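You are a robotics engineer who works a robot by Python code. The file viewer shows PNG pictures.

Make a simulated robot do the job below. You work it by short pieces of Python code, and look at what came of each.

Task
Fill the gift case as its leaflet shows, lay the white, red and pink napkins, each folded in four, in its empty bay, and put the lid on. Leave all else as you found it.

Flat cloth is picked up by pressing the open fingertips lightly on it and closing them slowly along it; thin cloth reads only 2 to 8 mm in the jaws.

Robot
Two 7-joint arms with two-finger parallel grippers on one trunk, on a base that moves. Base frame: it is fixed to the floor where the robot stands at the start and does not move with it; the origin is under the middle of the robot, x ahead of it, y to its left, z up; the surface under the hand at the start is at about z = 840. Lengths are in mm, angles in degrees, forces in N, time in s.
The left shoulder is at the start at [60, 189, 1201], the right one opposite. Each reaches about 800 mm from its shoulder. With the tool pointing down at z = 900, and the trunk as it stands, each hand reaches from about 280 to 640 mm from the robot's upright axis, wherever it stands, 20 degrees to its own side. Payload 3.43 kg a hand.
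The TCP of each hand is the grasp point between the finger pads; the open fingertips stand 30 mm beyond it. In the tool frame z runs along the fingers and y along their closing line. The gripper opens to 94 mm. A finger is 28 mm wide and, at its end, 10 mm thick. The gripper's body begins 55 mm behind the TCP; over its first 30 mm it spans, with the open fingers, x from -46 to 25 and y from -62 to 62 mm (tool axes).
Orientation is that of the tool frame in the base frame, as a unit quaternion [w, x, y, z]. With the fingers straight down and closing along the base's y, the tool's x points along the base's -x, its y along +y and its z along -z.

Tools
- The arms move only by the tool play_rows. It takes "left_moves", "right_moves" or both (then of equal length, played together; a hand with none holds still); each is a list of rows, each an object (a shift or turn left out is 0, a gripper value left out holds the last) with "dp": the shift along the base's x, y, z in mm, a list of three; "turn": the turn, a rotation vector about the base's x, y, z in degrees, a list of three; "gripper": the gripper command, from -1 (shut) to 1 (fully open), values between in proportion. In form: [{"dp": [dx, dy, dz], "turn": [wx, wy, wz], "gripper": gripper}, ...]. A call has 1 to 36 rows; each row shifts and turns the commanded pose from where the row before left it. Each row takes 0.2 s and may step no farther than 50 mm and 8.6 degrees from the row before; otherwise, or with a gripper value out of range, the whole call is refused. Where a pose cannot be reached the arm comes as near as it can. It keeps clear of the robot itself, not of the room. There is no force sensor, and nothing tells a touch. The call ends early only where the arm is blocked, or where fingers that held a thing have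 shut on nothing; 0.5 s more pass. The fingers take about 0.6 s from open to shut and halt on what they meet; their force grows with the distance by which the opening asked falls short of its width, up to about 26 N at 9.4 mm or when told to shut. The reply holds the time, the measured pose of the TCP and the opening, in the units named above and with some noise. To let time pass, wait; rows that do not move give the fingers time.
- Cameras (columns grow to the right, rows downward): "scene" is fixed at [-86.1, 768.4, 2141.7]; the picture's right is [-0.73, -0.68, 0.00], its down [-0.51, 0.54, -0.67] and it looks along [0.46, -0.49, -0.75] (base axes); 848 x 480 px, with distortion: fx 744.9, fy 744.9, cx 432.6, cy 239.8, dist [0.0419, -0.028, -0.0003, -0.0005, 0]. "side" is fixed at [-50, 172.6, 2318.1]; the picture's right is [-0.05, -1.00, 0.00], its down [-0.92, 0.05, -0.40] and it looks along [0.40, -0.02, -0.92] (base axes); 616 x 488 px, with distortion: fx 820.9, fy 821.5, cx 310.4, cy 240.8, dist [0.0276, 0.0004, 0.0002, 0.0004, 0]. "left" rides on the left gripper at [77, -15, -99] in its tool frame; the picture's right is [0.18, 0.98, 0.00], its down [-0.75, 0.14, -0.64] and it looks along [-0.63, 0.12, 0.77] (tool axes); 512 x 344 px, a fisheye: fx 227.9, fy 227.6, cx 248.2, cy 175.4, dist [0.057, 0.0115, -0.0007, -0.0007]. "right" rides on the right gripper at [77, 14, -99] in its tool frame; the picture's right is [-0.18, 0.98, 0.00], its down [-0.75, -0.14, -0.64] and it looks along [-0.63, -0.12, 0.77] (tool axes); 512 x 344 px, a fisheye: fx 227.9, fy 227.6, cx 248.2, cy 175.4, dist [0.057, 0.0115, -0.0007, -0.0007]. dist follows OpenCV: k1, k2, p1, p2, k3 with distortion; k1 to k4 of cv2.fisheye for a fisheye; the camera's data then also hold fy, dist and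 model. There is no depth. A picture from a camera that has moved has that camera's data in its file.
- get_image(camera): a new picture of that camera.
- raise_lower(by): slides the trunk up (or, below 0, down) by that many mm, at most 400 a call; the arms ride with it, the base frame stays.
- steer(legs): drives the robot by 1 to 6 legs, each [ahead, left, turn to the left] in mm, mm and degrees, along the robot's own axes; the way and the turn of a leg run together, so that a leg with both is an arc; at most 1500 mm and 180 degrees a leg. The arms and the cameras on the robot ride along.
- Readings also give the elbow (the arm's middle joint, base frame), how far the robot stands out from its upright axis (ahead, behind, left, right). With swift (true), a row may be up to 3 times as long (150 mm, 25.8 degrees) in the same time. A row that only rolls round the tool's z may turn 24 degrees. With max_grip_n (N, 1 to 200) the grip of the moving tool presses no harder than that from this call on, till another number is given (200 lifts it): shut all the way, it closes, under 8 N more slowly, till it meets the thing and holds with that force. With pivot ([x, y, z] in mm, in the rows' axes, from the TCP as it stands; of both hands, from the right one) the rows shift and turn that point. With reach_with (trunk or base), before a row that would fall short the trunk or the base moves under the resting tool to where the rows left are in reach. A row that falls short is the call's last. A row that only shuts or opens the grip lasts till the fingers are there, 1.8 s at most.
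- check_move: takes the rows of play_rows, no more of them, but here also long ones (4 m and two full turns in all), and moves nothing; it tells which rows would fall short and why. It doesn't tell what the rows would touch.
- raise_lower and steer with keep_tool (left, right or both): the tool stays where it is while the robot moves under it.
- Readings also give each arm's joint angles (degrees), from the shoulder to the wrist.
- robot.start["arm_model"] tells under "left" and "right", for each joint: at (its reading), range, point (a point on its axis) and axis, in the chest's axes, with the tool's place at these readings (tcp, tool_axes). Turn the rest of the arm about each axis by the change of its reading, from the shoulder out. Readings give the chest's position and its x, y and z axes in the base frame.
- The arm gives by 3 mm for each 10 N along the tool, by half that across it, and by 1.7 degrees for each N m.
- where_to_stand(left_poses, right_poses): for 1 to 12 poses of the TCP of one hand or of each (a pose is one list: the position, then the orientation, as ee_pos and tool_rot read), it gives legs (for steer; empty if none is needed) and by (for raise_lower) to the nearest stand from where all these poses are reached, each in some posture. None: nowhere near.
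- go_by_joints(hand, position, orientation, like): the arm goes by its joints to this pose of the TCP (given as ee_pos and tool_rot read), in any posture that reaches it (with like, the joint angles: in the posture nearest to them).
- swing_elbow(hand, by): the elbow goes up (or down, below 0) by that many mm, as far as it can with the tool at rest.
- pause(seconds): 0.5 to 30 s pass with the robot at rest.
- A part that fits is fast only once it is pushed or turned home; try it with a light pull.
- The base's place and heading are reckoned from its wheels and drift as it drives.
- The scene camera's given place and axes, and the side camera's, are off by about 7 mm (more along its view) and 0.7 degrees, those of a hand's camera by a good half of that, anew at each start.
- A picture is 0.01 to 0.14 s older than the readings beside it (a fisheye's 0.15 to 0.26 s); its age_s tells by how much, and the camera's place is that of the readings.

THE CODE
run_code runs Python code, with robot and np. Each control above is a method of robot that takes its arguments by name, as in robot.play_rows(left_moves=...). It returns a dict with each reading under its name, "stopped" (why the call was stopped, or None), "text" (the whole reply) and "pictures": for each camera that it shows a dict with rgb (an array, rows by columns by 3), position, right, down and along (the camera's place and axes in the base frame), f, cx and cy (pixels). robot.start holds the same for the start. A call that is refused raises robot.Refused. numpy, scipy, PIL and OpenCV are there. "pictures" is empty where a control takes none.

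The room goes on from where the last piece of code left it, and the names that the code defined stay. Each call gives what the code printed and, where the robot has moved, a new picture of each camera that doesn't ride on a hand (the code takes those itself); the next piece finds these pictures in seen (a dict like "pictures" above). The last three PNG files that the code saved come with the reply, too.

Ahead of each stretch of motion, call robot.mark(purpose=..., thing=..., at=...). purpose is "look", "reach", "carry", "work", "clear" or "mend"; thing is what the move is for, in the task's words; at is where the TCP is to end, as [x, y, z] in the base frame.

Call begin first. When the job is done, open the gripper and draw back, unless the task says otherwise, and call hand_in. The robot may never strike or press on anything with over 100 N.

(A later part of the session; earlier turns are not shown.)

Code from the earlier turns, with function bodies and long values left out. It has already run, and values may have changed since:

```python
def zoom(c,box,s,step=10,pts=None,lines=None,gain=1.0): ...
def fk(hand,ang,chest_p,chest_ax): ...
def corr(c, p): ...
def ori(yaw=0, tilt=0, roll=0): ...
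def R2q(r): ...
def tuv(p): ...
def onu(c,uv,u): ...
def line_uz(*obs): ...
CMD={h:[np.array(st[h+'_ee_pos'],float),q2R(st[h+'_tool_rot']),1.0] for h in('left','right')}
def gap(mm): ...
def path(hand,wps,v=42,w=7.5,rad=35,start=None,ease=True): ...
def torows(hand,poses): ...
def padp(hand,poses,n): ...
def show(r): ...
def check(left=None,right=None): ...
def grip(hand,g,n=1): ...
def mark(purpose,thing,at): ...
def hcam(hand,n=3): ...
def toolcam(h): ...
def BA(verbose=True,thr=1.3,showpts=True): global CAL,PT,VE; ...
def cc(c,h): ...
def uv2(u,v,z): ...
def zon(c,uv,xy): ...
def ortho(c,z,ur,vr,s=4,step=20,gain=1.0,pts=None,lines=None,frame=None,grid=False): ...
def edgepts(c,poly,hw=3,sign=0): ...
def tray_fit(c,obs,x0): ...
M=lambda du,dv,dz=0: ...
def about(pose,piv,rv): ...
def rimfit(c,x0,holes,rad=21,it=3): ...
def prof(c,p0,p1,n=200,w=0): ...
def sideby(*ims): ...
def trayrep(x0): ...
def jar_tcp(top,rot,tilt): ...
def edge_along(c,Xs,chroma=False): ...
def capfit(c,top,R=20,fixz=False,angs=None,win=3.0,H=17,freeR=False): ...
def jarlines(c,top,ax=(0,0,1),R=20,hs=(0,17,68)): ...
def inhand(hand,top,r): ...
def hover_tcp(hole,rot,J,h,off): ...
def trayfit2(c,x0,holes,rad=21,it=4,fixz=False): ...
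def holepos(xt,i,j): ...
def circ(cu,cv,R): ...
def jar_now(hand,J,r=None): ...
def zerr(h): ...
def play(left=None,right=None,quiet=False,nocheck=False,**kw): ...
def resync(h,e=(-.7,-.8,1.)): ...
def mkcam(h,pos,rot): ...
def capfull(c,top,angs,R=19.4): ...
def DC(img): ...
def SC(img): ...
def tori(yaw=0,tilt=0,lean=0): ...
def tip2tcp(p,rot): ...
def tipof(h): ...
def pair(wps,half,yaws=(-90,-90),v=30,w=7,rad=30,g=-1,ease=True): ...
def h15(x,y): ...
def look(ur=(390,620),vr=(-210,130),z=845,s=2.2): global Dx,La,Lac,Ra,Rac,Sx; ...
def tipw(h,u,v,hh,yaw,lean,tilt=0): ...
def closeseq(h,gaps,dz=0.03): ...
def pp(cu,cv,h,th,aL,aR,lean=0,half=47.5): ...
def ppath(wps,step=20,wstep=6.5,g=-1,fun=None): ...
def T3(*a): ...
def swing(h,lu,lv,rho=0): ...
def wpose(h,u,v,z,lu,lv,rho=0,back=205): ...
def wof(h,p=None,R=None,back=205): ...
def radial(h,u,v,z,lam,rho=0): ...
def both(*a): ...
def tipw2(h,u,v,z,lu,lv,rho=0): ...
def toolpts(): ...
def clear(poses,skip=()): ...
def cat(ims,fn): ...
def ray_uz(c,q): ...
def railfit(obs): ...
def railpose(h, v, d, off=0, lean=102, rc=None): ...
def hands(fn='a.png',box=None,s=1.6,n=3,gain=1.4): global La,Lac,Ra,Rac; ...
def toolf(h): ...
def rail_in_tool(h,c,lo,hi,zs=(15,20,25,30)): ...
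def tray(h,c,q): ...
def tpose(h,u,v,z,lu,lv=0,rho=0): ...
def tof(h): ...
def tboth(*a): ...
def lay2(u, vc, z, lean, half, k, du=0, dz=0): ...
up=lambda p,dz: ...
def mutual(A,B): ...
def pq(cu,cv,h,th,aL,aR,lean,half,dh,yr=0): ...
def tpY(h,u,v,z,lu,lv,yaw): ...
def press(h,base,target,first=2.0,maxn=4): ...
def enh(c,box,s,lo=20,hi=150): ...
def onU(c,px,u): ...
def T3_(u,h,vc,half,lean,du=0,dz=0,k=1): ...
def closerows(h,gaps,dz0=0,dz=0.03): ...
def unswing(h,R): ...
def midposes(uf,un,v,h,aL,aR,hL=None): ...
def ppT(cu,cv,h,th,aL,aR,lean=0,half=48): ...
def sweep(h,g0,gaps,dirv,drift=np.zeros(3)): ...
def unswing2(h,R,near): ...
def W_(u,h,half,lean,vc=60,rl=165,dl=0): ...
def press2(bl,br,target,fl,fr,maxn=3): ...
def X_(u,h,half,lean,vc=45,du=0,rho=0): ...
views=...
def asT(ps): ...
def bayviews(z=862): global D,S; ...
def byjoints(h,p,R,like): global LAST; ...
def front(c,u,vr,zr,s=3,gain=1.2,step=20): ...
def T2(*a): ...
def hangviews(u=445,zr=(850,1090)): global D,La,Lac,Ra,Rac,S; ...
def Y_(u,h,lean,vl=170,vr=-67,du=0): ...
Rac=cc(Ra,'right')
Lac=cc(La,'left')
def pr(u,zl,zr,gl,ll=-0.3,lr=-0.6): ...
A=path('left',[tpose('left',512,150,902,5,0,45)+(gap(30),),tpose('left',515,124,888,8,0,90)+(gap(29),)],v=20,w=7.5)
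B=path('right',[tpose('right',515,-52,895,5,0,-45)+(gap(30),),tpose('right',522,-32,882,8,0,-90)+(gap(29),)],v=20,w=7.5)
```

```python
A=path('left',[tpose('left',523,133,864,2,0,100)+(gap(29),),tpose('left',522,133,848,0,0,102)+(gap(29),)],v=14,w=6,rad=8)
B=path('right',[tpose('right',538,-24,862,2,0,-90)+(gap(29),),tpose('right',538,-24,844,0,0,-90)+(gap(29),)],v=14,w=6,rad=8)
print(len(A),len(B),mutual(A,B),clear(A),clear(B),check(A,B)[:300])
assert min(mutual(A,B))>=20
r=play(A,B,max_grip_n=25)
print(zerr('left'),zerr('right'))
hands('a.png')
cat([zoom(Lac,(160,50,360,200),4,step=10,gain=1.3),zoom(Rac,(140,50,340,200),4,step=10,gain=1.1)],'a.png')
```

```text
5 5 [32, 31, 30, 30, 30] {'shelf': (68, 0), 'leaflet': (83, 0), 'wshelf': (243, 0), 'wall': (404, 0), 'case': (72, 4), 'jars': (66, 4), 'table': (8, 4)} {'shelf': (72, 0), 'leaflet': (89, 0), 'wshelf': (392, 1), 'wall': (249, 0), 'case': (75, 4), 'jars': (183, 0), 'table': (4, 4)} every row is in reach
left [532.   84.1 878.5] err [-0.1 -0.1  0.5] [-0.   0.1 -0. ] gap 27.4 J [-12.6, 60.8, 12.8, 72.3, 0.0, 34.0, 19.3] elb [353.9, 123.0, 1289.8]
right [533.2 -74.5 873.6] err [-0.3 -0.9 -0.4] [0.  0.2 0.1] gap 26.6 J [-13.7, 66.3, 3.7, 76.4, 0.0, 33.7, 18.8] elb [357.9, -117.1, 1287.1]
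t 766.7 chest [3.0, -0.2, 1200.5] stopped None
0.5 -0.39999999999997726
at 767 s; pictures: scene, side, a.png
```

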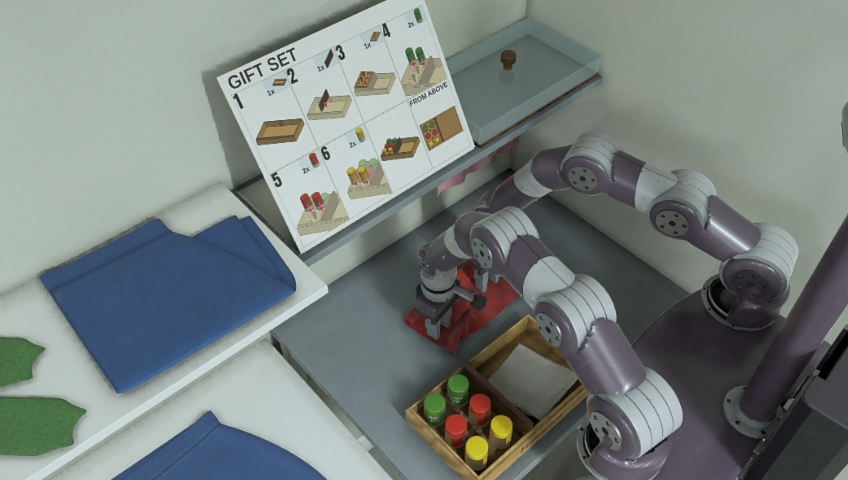

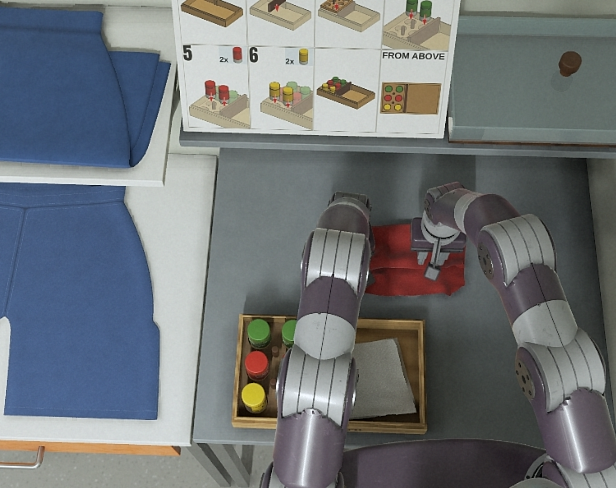

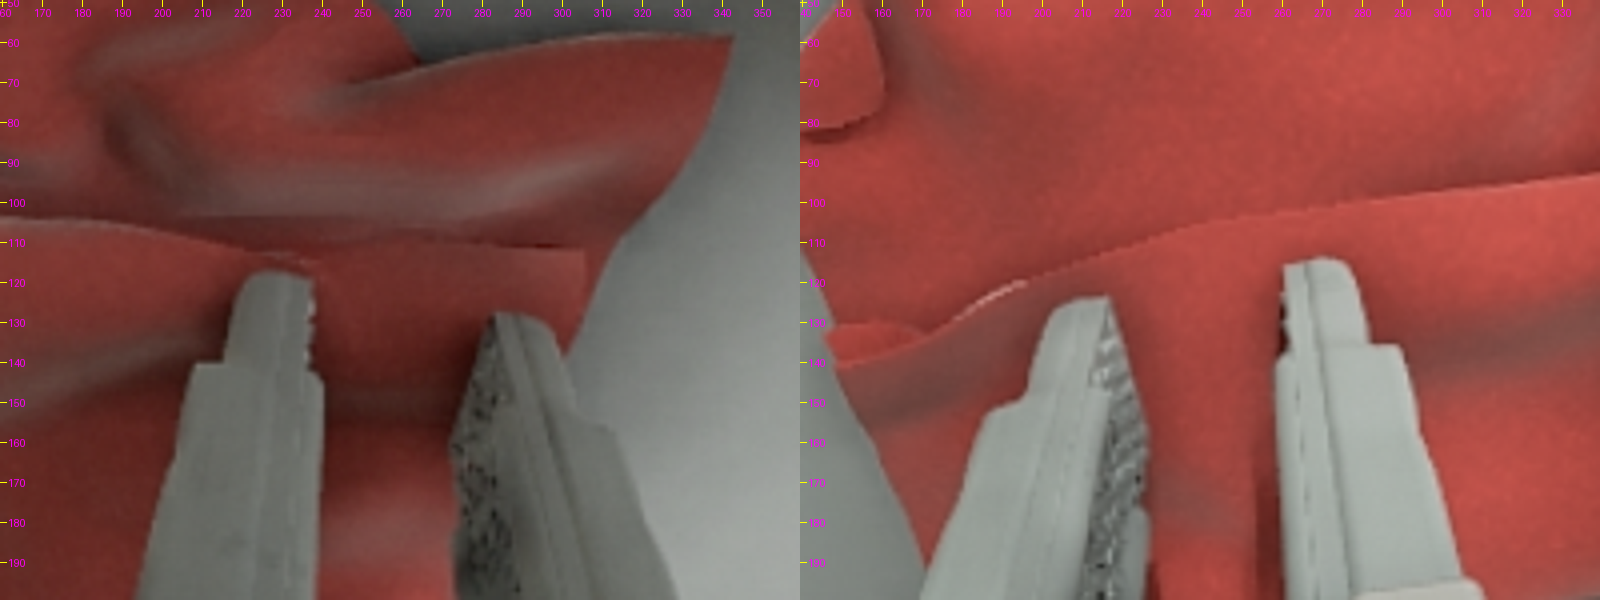

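```python
mark('work','red napkin',tpose('right',570,-24,844,2,0,-90)[0])
A=[tpose('left',522,134,845,0,0,102)+(gap(29),),tpose('left',522,134,842.2,0,0,102)+(gap(29),)]
B=[CMD['right'],]*1+[tpose('right',538+d,-24,843.6,d/34*2,0,-90)+(gap(29),) for d in (0,4,10,16,22,28,32)]
B=[tuple(b) for b in B]
print(mutual(A,B),clear(B),check(A,B)[:200])
r=play(A,B,max_grip_n=25)
print(zerr('left'),zerr('right'))
views((400,650),(-130,230),843)
cat([zoom(Lac,(60,30,360,200),2.8,step=20,gain=1.3),zoom(Rac,(110,30,410,200),2.8,step=20,gain=1.1)],'a.png')
```

```text
[30, 30, 31, 32, 34, 37, 40, 43] {'shelf': (108, 7), 'leaflet': (123, 6), 'wshelf': (397, 7), 'wall': (255, 7), 'case': (75, 1), 'jars': (183, 0), 'table': (3, 3)} every row is in reach
left [532.   84.9 874.6] err [-0.1 -0.3  2.4] [-0.1  0.1 -0. ] gap 27.4 J [-12.4, 61.5, 12.9, 71.8, 0.2, 33.8, 19.0] elb [355.0, 124.0, 1286.1]
right [564.3 -76.6 873.9] err [-0.1 -0.1  0.3] [0.1 0.4 0.1] gap 29.6 J [-12.7, 70.9, 1.3, 68.8, -0.6, 37.5, 18.5] elb [364.1, -120.0, 1269.0]
t 768.6 chest [2.7, -0.2, 1200.5] stopped None
2.3999999999999773 0.316188590791171
at 769 s; pictures: scene, side, b.png, c.png, a.png
```

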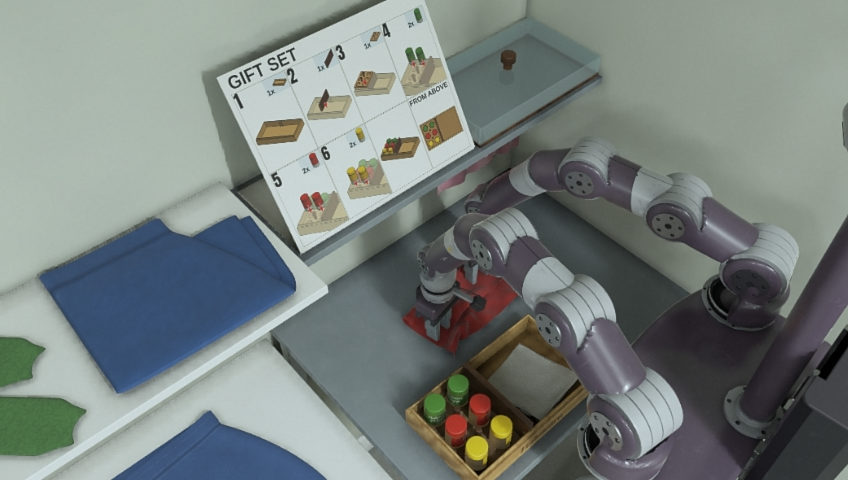

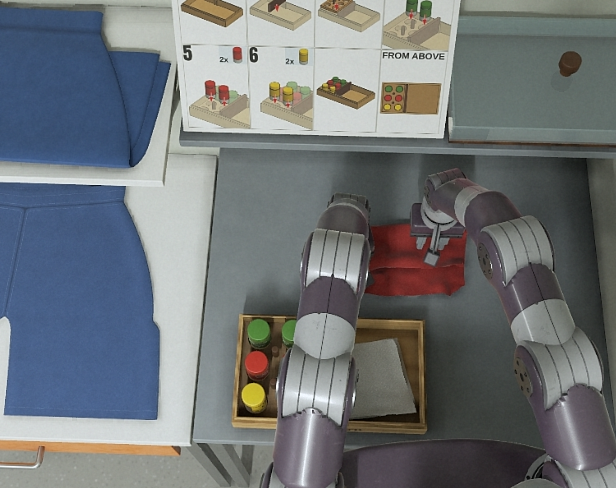

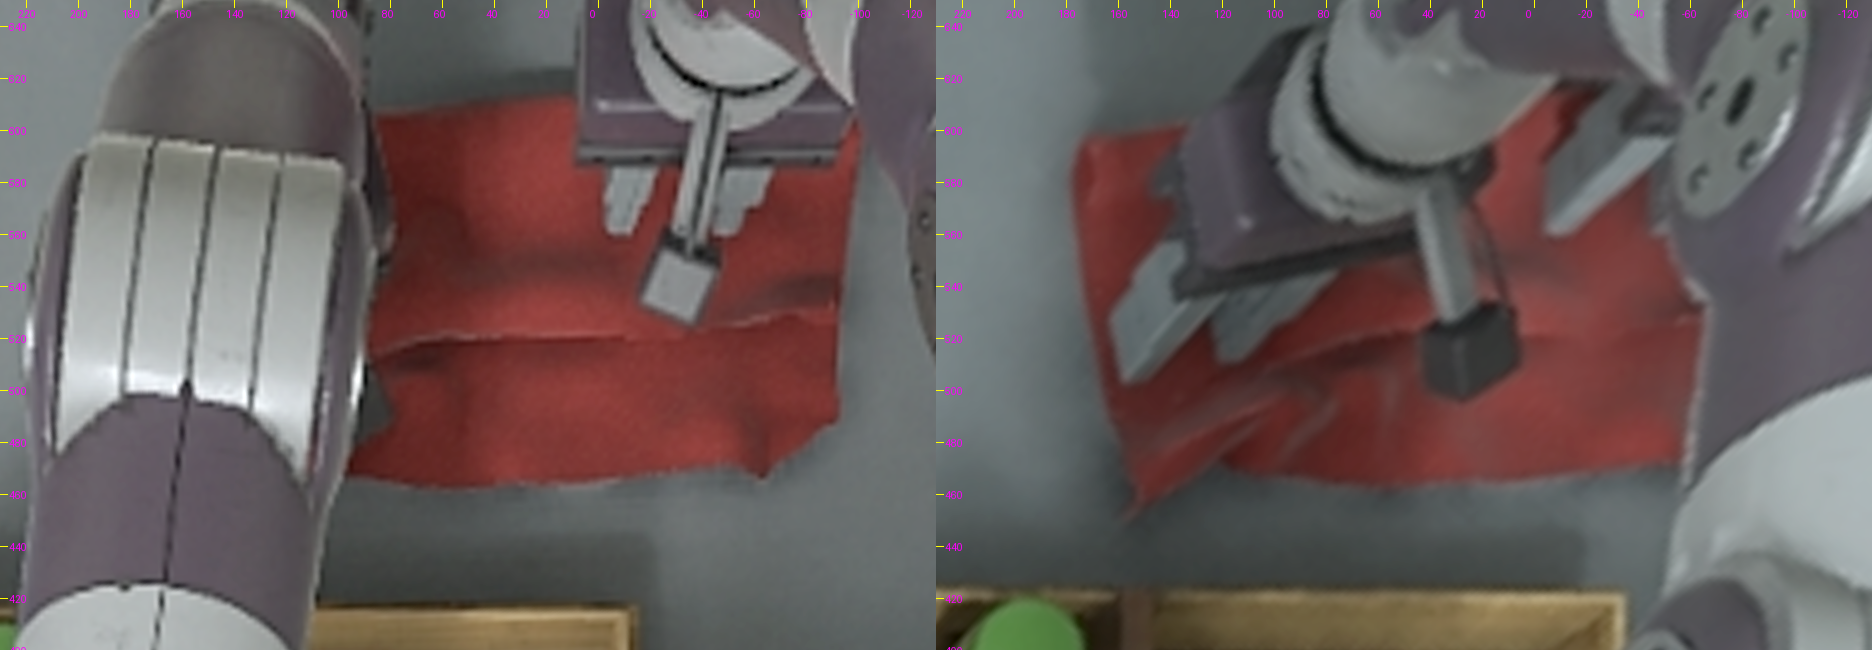

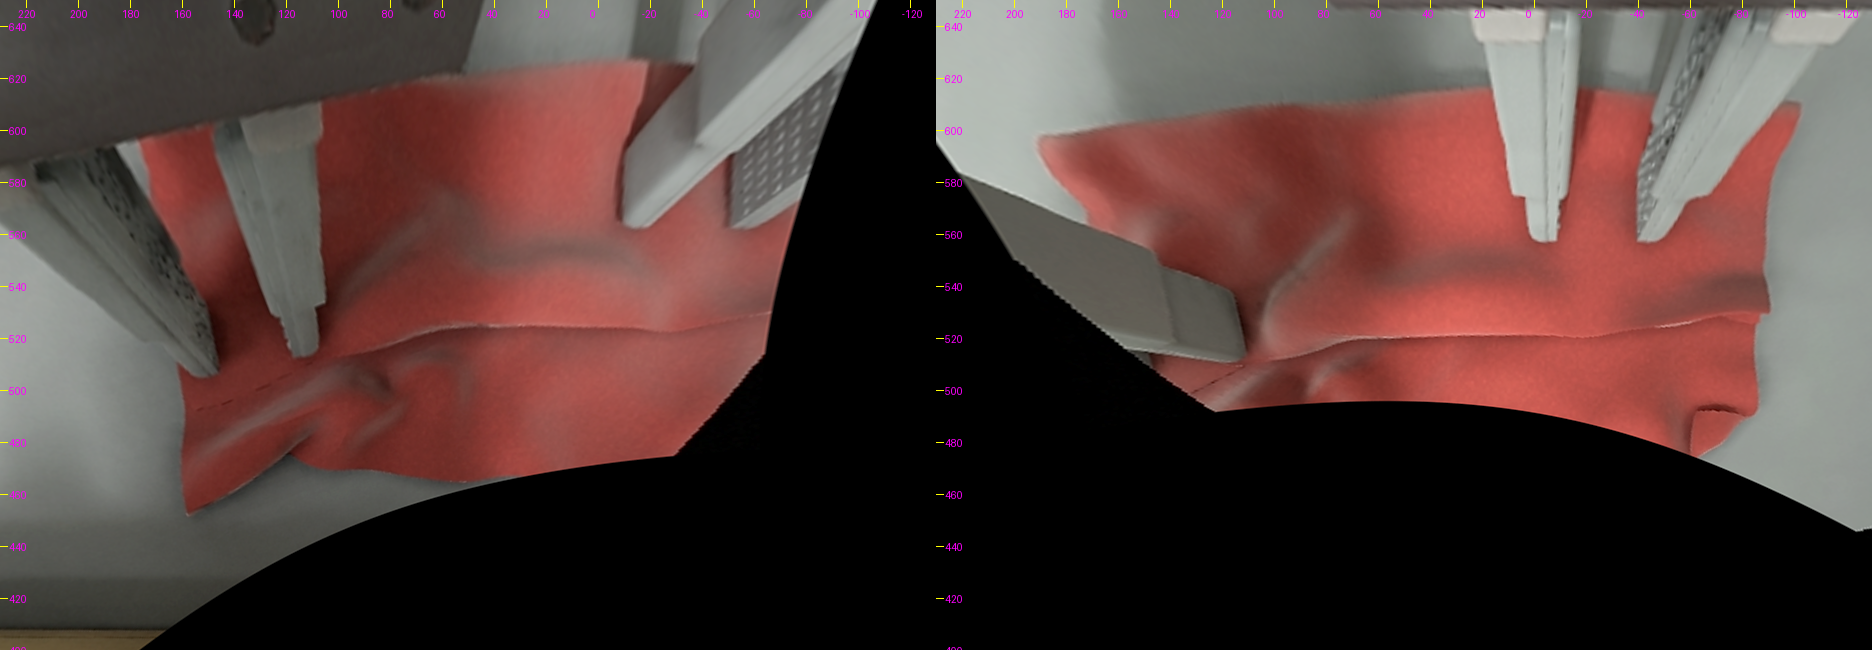

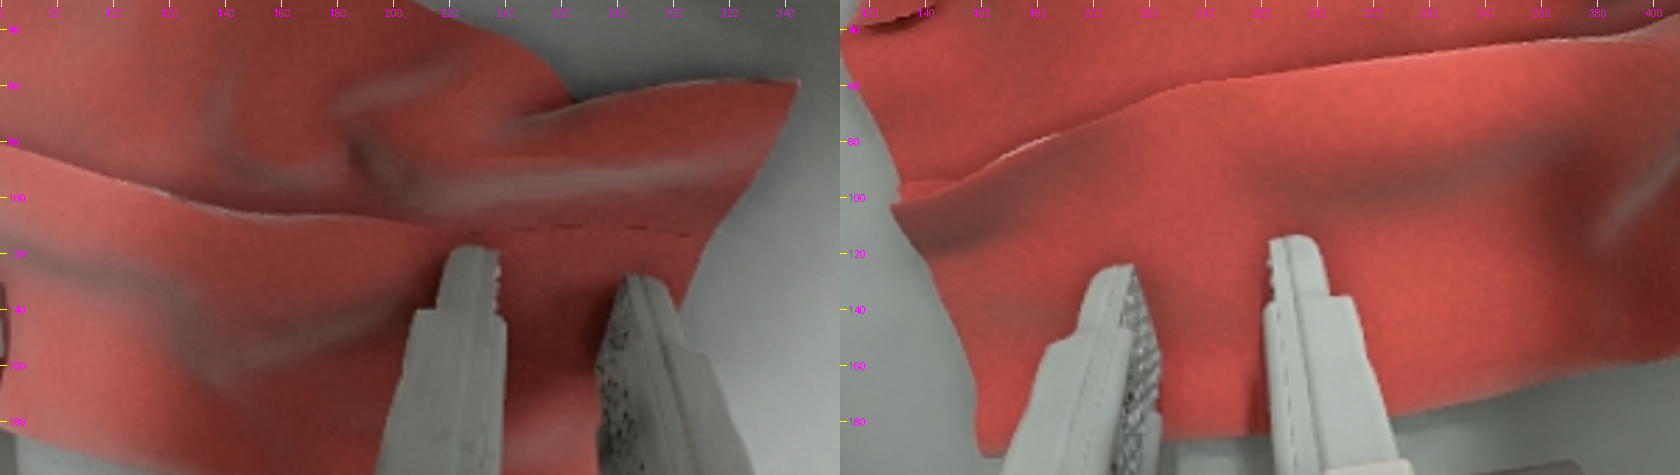

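```python
A=path('left',[tpose('left',526,138,868,2,0,92)+(gap(29),),tpose('left',556,158,884,8,0,45)+(gap(28),),tpose('left',590,156,872,8,0,0)+(gap(26),)],v=20,w=8,rad=12)
B=path('right',[tpose('right',571,-30,868,4,0,-84)+(gap(29),),tpose('right',584,-62,880,8,0,-45)+(gap(28),),tpose('right',600,-77,868,8,0,0)+(gap(26),)],v=20,w=8,rad=12)
print(len(A),len(B),mutual(A,B),clear(A),clear(B),check(A,B)[:300])
assert min(mutual(A,B))>=20
mark('reach','red napkin',B[-1][0])
r=play(A,B,max_grip_n=25)
views((430,660),(-130,230),848)
cat([zoom(Lac,(100,60,360,220),3.2,step=20,gain=1.3),zoom(Rac,(150,60,410,220),3.2,step=20,gain=1.1)],'a.png')
```

```text
14 13 [48, 51, 48, 48, 52, 58, 68, 77, 85, 96, 110, 126, 138, 137] {'shelf': (66, 7), 'leaflet': (81, 7), 'wshelf': (215, 7), 'wall': (412, 0), 'case': (75, 0), 'jars': (65, 0), 'table': (13, 0)} {'shelf': (70, 6), 'leaflet': (90, 6), 'wshelf': (396, 0), 'wall': (168, 10), 'case': (94, 0), 'jars': (199, 0), 'table': (13, 0)} every row is in reach
left [597.2 100.8 902.7] err [-0.5 -0.4  1. ] [0.1 0.1 0.1] gap 27.2 J [-9.6, 63.8, 9.6, 64.0, -1.2, 34.6, -84.7] elb [359.9, 137.9, 1283.2]
right [ 585.9 -132.2  897.5] err [-0.3 -0.5 -0.2] [-0.2  0.3 -0.2] gap 26.6 J [-6.9, 65.1, 3.5, 73.1, -3.7, 30.7, -74.5] elb [362.1, -151.8, 1294.1]
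t 771.9 chest [3.2, -0.3, 1200.5] stopped None
at 772 s; pictures: scene, side, b.png, c.png, a.png
```

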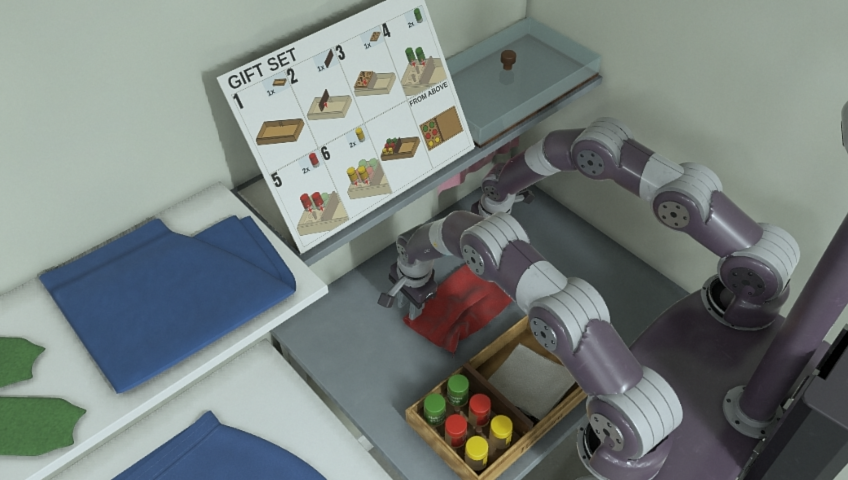

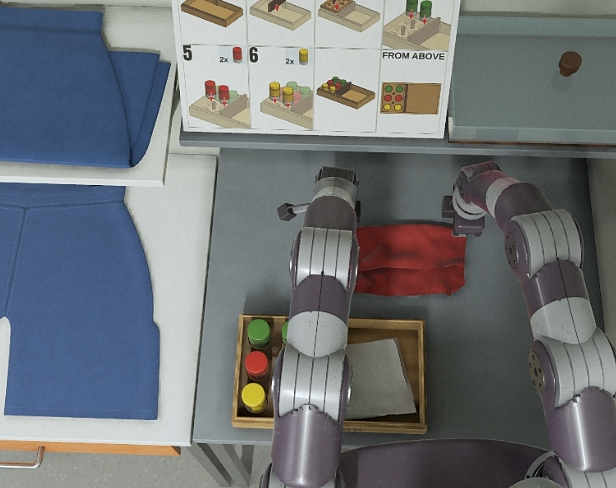

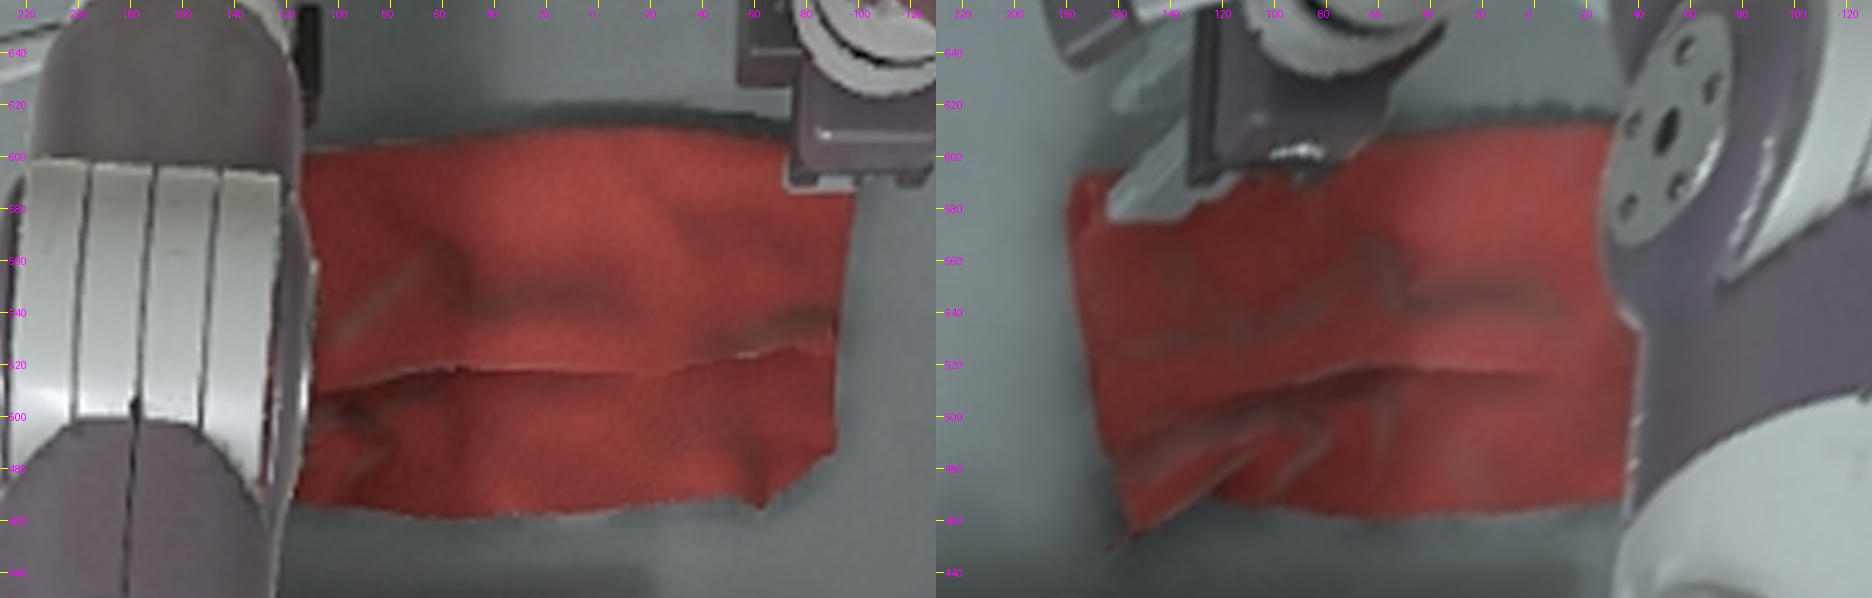

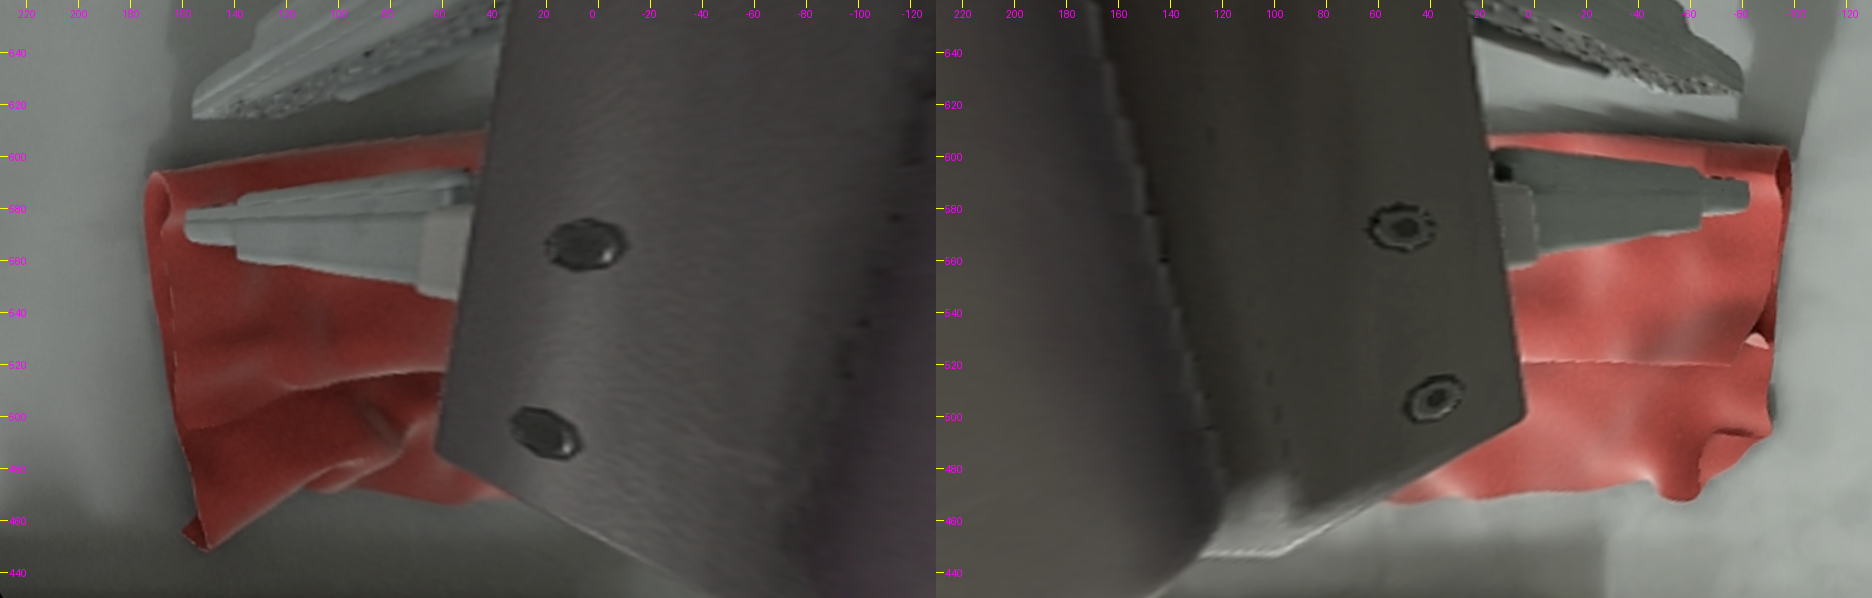

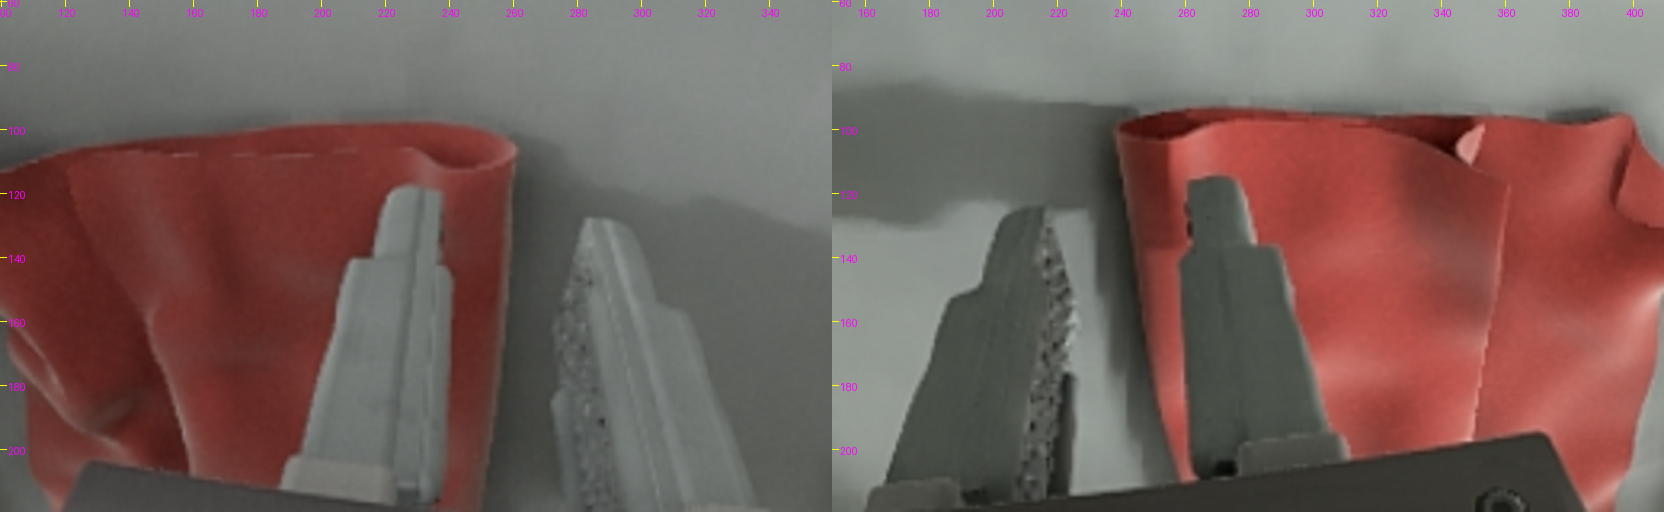

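```python
def pf(dl,hl,g,ln=2):
    return tpose('left',588+dl,153,844.5+hl,ln,0,0)+(g,),tpose('right',596+dl,-76,841.2+hl,ln,0,0)+(g,)
seq=[pf(1,18,gap(27),6),pf(0,8,gap(27),3.5),pf(0,2,gap(27)),pf(0,0,gap(27)),pf(-1,0,gap(22)),pf(-2.5,0,gap(17)),pf(-4,0.5,gap(12)),pf(-4.5,3,gap(12)),pf(-4.5,4,-1),pf(-4.5,4,-1),pf(-4.5,4,-1)]
A=[s[0] for s in seq];B=[s[1] for s in seq]
print(clear(A),clear(B),check(A,B)[:200])
r=play(A[:8],B[:8],max_grip_n=25)
hands('a.png'); im1=zoom(Lac,(190,80,330,200),5,step=10,gain=1.4); im2=zoom(Rac,(170,80,310,200),5,step=10,gain=1.1)
cat([im1,im2],'a.png')
```

```text
{'shelf': (87, 0), 'leaflet': (102, 0), 'wshelf': (227, 0), 'wall': (446, 6), 'case': (117, 6), 'jars': (129, 7), 'table': (4, 5)} {'shelf': (90, 0), 'leaflet': (112, 0), 'wshelf': (442, 0), 'wall': (170, 3), 'case': (126, 7), 'jars': (249, 6), 'table': (0, 3)} every row is in reach
left [593.7  98.3 877.9] err [-0.4 -0.2  0.4] [-0.2  0.1  0.1] gap 12.2 J [-9.6, 71.8, 6.5, 56.0, 0.1, 43.5, -85.7] elb [369.0, 135.9, 1248.9]
right [ 580.8 -131.   874.5] err [-0.1 -0.8  0.3] [-0.1  0.1  0. ] gap 12.2 J [-6.6, 71.3, 1.9, 66.4, -0.8, 38.5, -77.5] elb [370.2, -153.1, 1265.1]
t 774.0 chest [3.4, -0.3, 1200.5] stopped None
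at 774 s; pictures: scene, side, a.png
```

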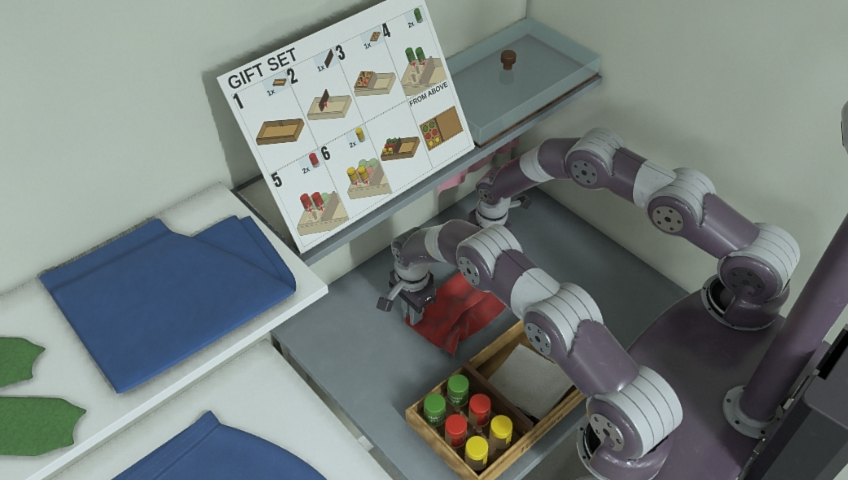

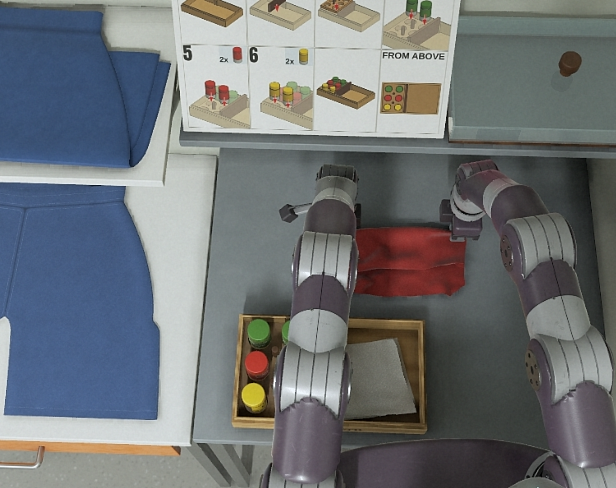

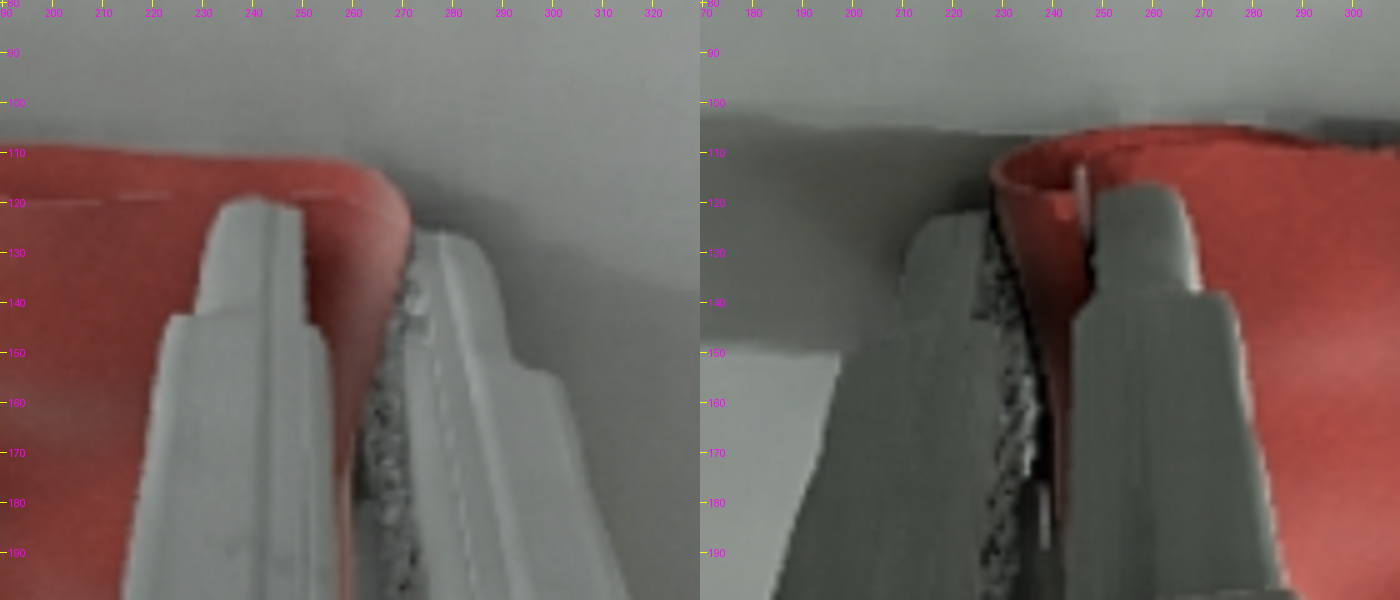

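```python
L=lambda u,z,g,ln:tpose('left',u,152,z,ln,0,0)+(g,)
A=[L(581,848,gap(17),1),L(579,846.5,gap(21),0),L(579,843.5,gap(21),-1),L(579,842.4,gap(21),-1),L(579,842.4,gap(17),-1),L(579,842.4,gap(12),-1)]
B=[pf(-4.5,3,-1)[1]]*6
r=play(A,B,max_grip_n=25)
hands('a.png'); im1=zoom(Lac,(190,80,330,200),5,step=10,gain=1.4); im2=zoom(Rac,(170,80,310,200),5,step=10,gain=1.1)
cat([im1,im2],'a.png')
```

```text
left [591.4  97.2 874.5] err [ 0.3 -0.6  2.1] [0.2 0.  0. ] gap 13.4 J [-9.8, 75.3, 4.5, 52.0, -0.1, 49.2, -85.3] elb [371.1, 135.0, 1234.9]
right [ 580.8 -130.3  875.8] err [-0.1 -0.1  1.6] [-0.2  0.1 -0.1] gap 2.1 J [-6.7, 71.4, 1.7, 66.1, -0.9, 38.9, -77.2] elb [370.2, -153.1, 1265.1]
t 776.0 chest [2.6, -0.3, 1200.5] stopped None
at 776 s; pictures: scene, side, a.png
```

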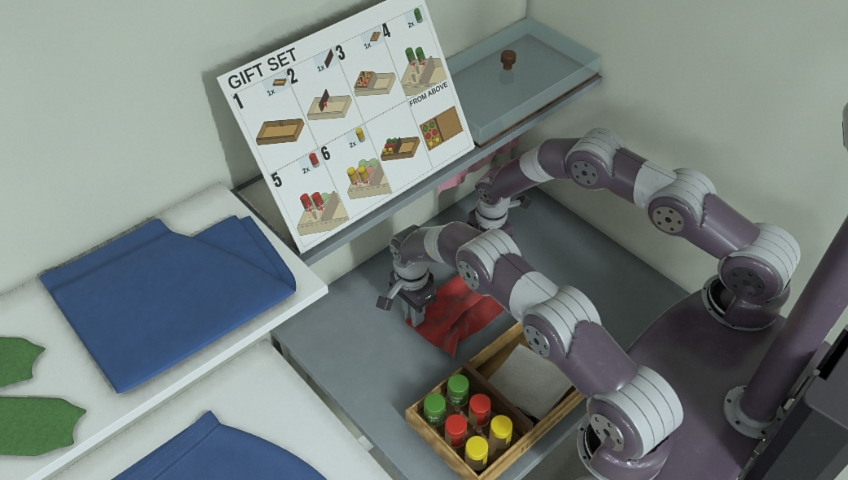

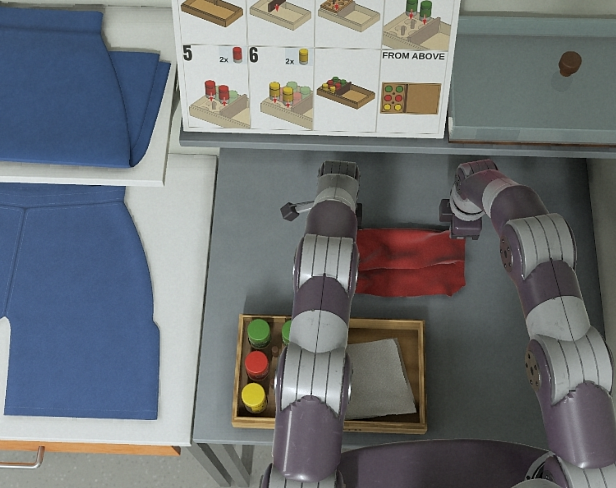

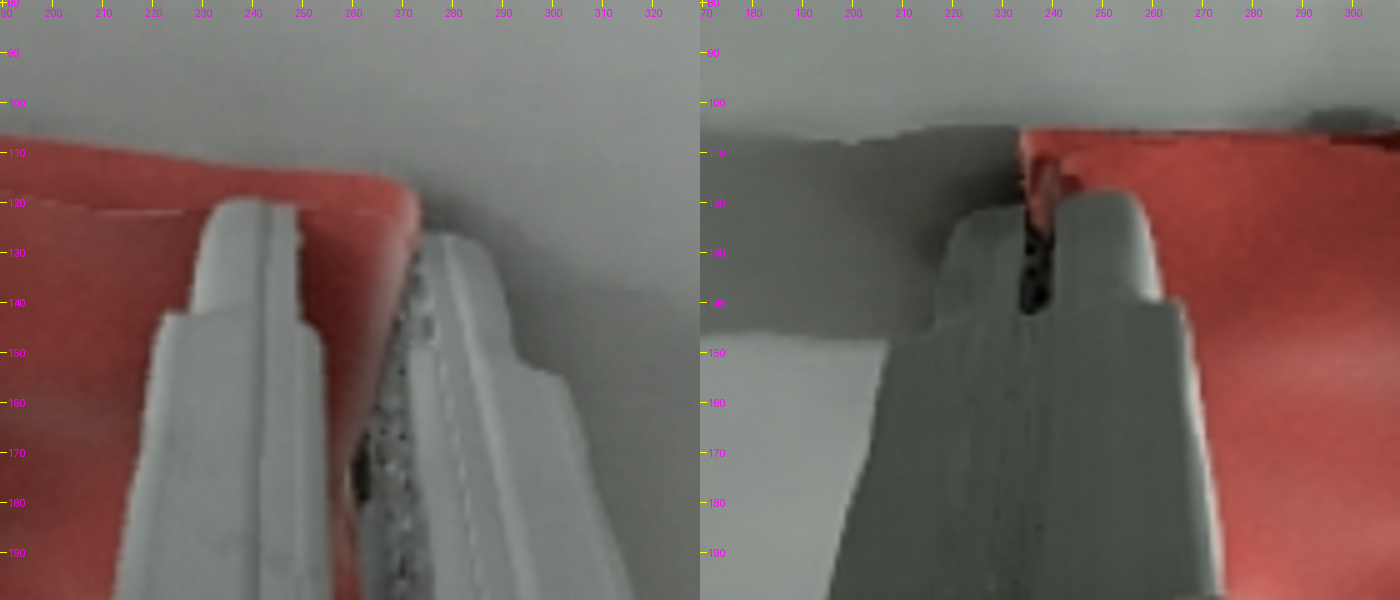

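```python
A=[L(579,842.5,-1,-1),L(579,842.8,-1,-1),L(579,843.3,-1,-1)]
r=play(A,None,max_grip_n=25)
hands('a.png'); im1=zoom(Lac,(190,80,330,200),5,step=10,gain=1.4)
cat([im1],'a.png')
```

```text
left [591.2  97.  876.1] err [ 0.1 -0.8  2.8] [0.2 0.  0. ] gap 6.2 J [-9.9, 74.9, 4.6, 52.3, -0.2, 49.1, -85.3] elb [371.1, 135.1, 1237.0]
right [ 580.8 -130.3  875.8] err [-0.1 -0.1  1.6] [-0.2  0.1 -0.1] gap 2.1 J [-6.7, 71.4, 1.7, 66.1, -0.9, 38.9, -77.2] elb [370.2, -153.1, 1265.1]
t 781.6 chest [2.6, -0.3, 1200.5] stopped None
at 782 s; pictures: scene, side, a.png
```

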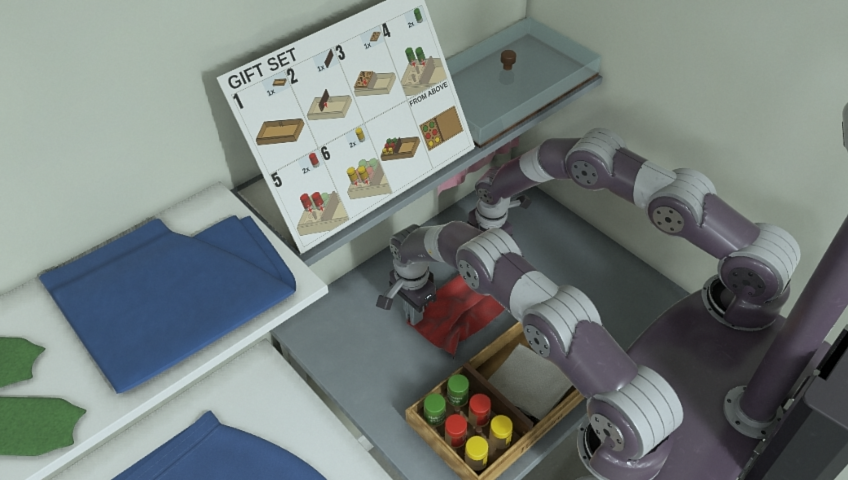

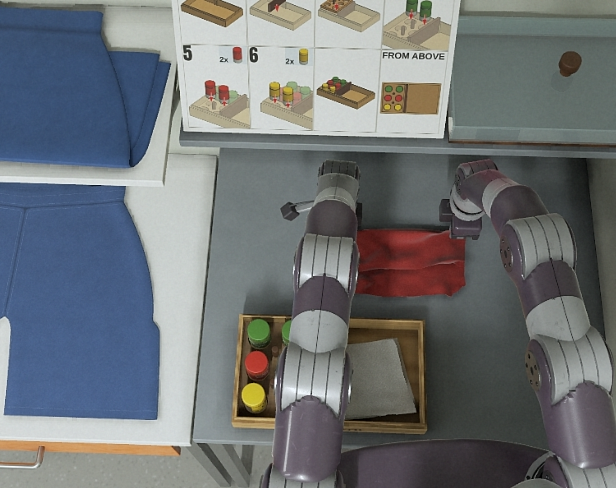

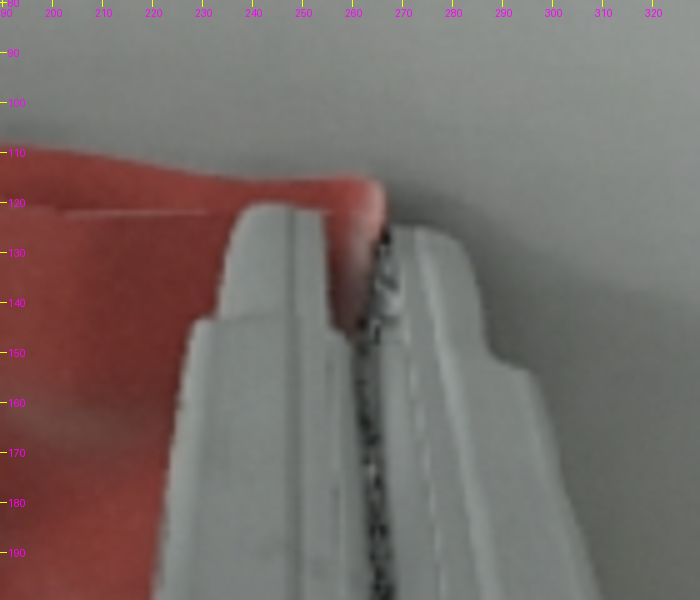

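```python
A=[L(579,845.5,-1,-1),L(579,848,-1,0),L(578,853,-1,1),L(576,860,-1,2)]
B=[pf(-4.5,4,-1)[1],pf(-4.5,6,-1)[1],pf(-6,10,-1)[1],pf(-9,16,-1)[1]]
try:
    r=play(A,B,max_grip_n=25)
except Exception as e: print(e)
hands('a.png'); im1=zoom(Lac,(190,70,330,190),5,step=10,gain=1.4); im2=zoom(Rac,(170,70,310,190),5,step=10,gain=1.1)
cat([im1,im2],'a.png')
```

```text
left [586.4  97.9 890.6] err [-0.1 -0.3  0.6] [0.1 0.  0.1] gap 2.2 J [-9.9, 68.0, 7.8, 59.6, -0.4, 42.5, -85.0] elb [365.0, 135.1, 1265.7]
right [ 576.5 -130.6  887.3] err [ 0.1 -0.8  0.1] [-0.1  0.2  0. ] gap 2.1 J [-6.7, 68.5, 2.4, 69.0, -0.8, 38.3, -77.4] elb [367.0, -153.1, 1279.1]
t 783.0 chest [3.7, -0.1, 1200.5] stopped None
at 783 s; pictures: scene, side, a.png
```

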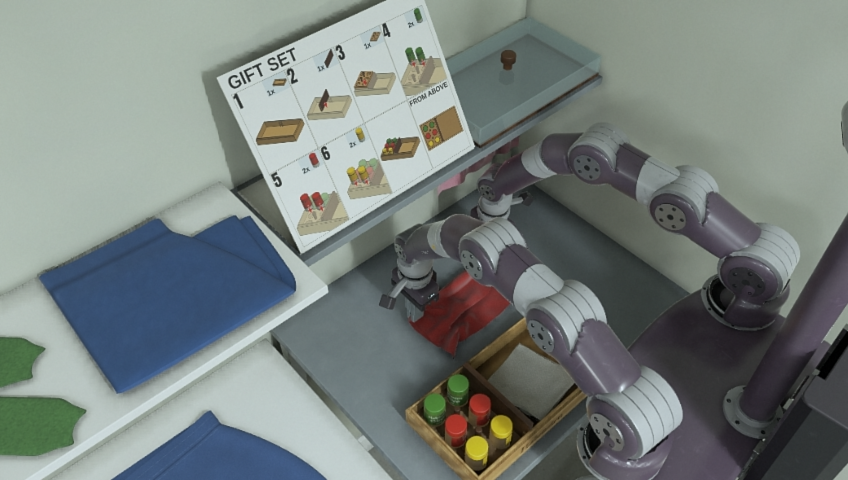

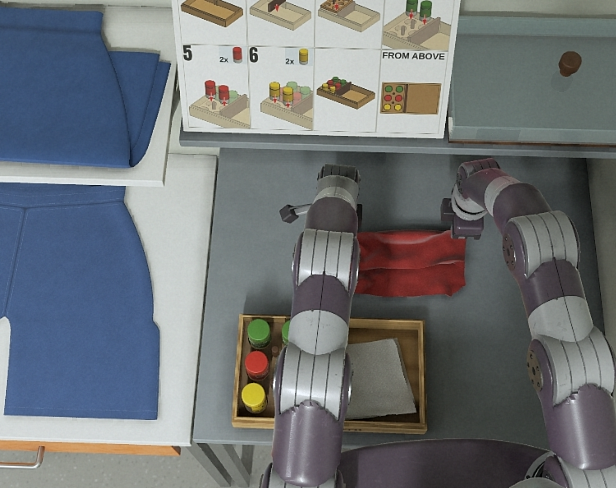

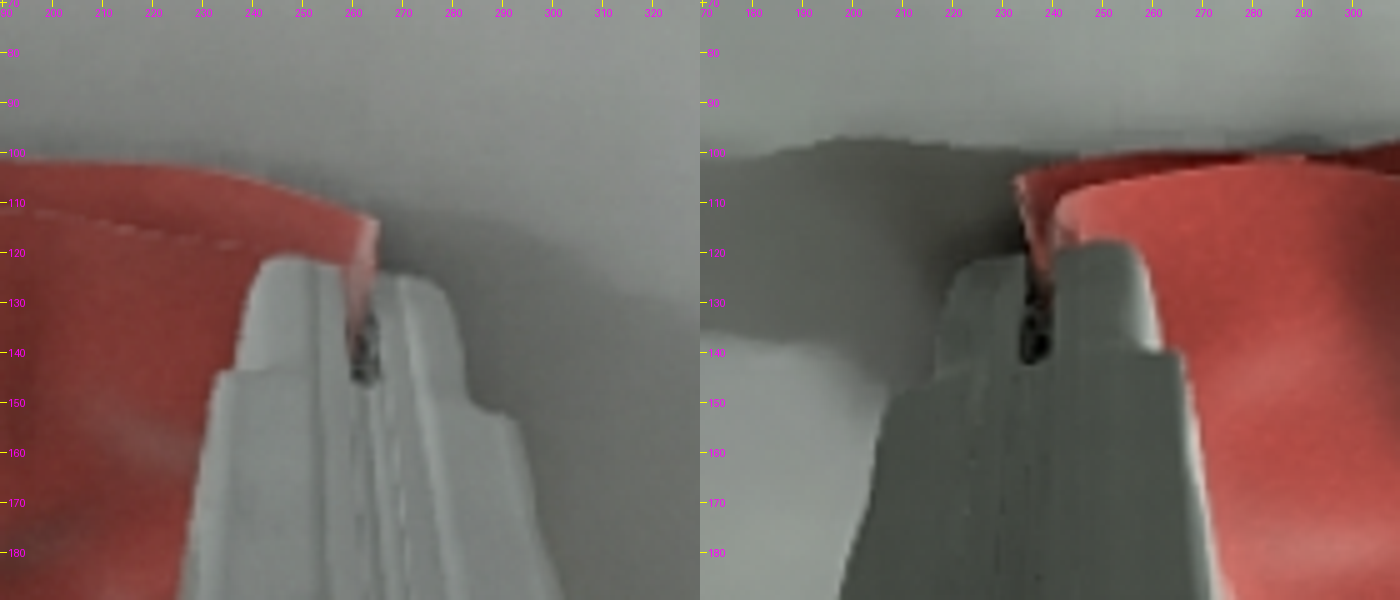

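```python
w0=tuple(tof('left'))+tuple(tof('right'))
wps=[w0,X_(548,70,113.5,14,vc=39,du=3),X_(494,128,113.5,13,vc=41),X_(446,175,113.5,7,vc=42)]
A,B=ppath(wps,step=22,fun=tboth)
print(len(A),min(mutual(A,B)),clear(A),clear(B)); print(check(A,B)[:200])
mark('work','red napkin',A[-1][0])
r=play(A,B,max_grip_n=25)
hangviews(443,(820,1060))
```

```text
12 131 {'shelf': (40, 4), 'leaflet': (50, 4), 'wshelf': (168, 11), 'wall': (445, 0), 'case': (98, 7), 'jars': (95, 8), 'table': (24, 0)} {'shelf': (39, 4), 'leaflet': (71, 4), 'wshelf': (426, 7), 'wall': (170, 0), 'case': (106, 2), 'jars': (230, 4), 'table': (21, 0)}
every row is in reach
left [ 455.1  113.5 1048.4] err [ 0.3 -0.5  0.1] [ 0.   0.  -0.1] gap 2.2 J [-11.2, 21.4, 18.1, 103.8, -1.4, 29.6, -82.8] elb [242.2, 153.0, 1448.9]
right [ 433.6 -112.  1044.7] err [-0.2  0.1  0.4] [-0.2  0.1  0.1] gap 2.1 J [-13.0, 23.7, 10.3, 113.4, -5.7, 26.1, -66.8] elb [237.1, -148.1, 1459.1]
t 785.9 chest [1.9, -0.1, 1200.7] stopped None
at 787 s; pictures: scene, side, a.png, b.png
```

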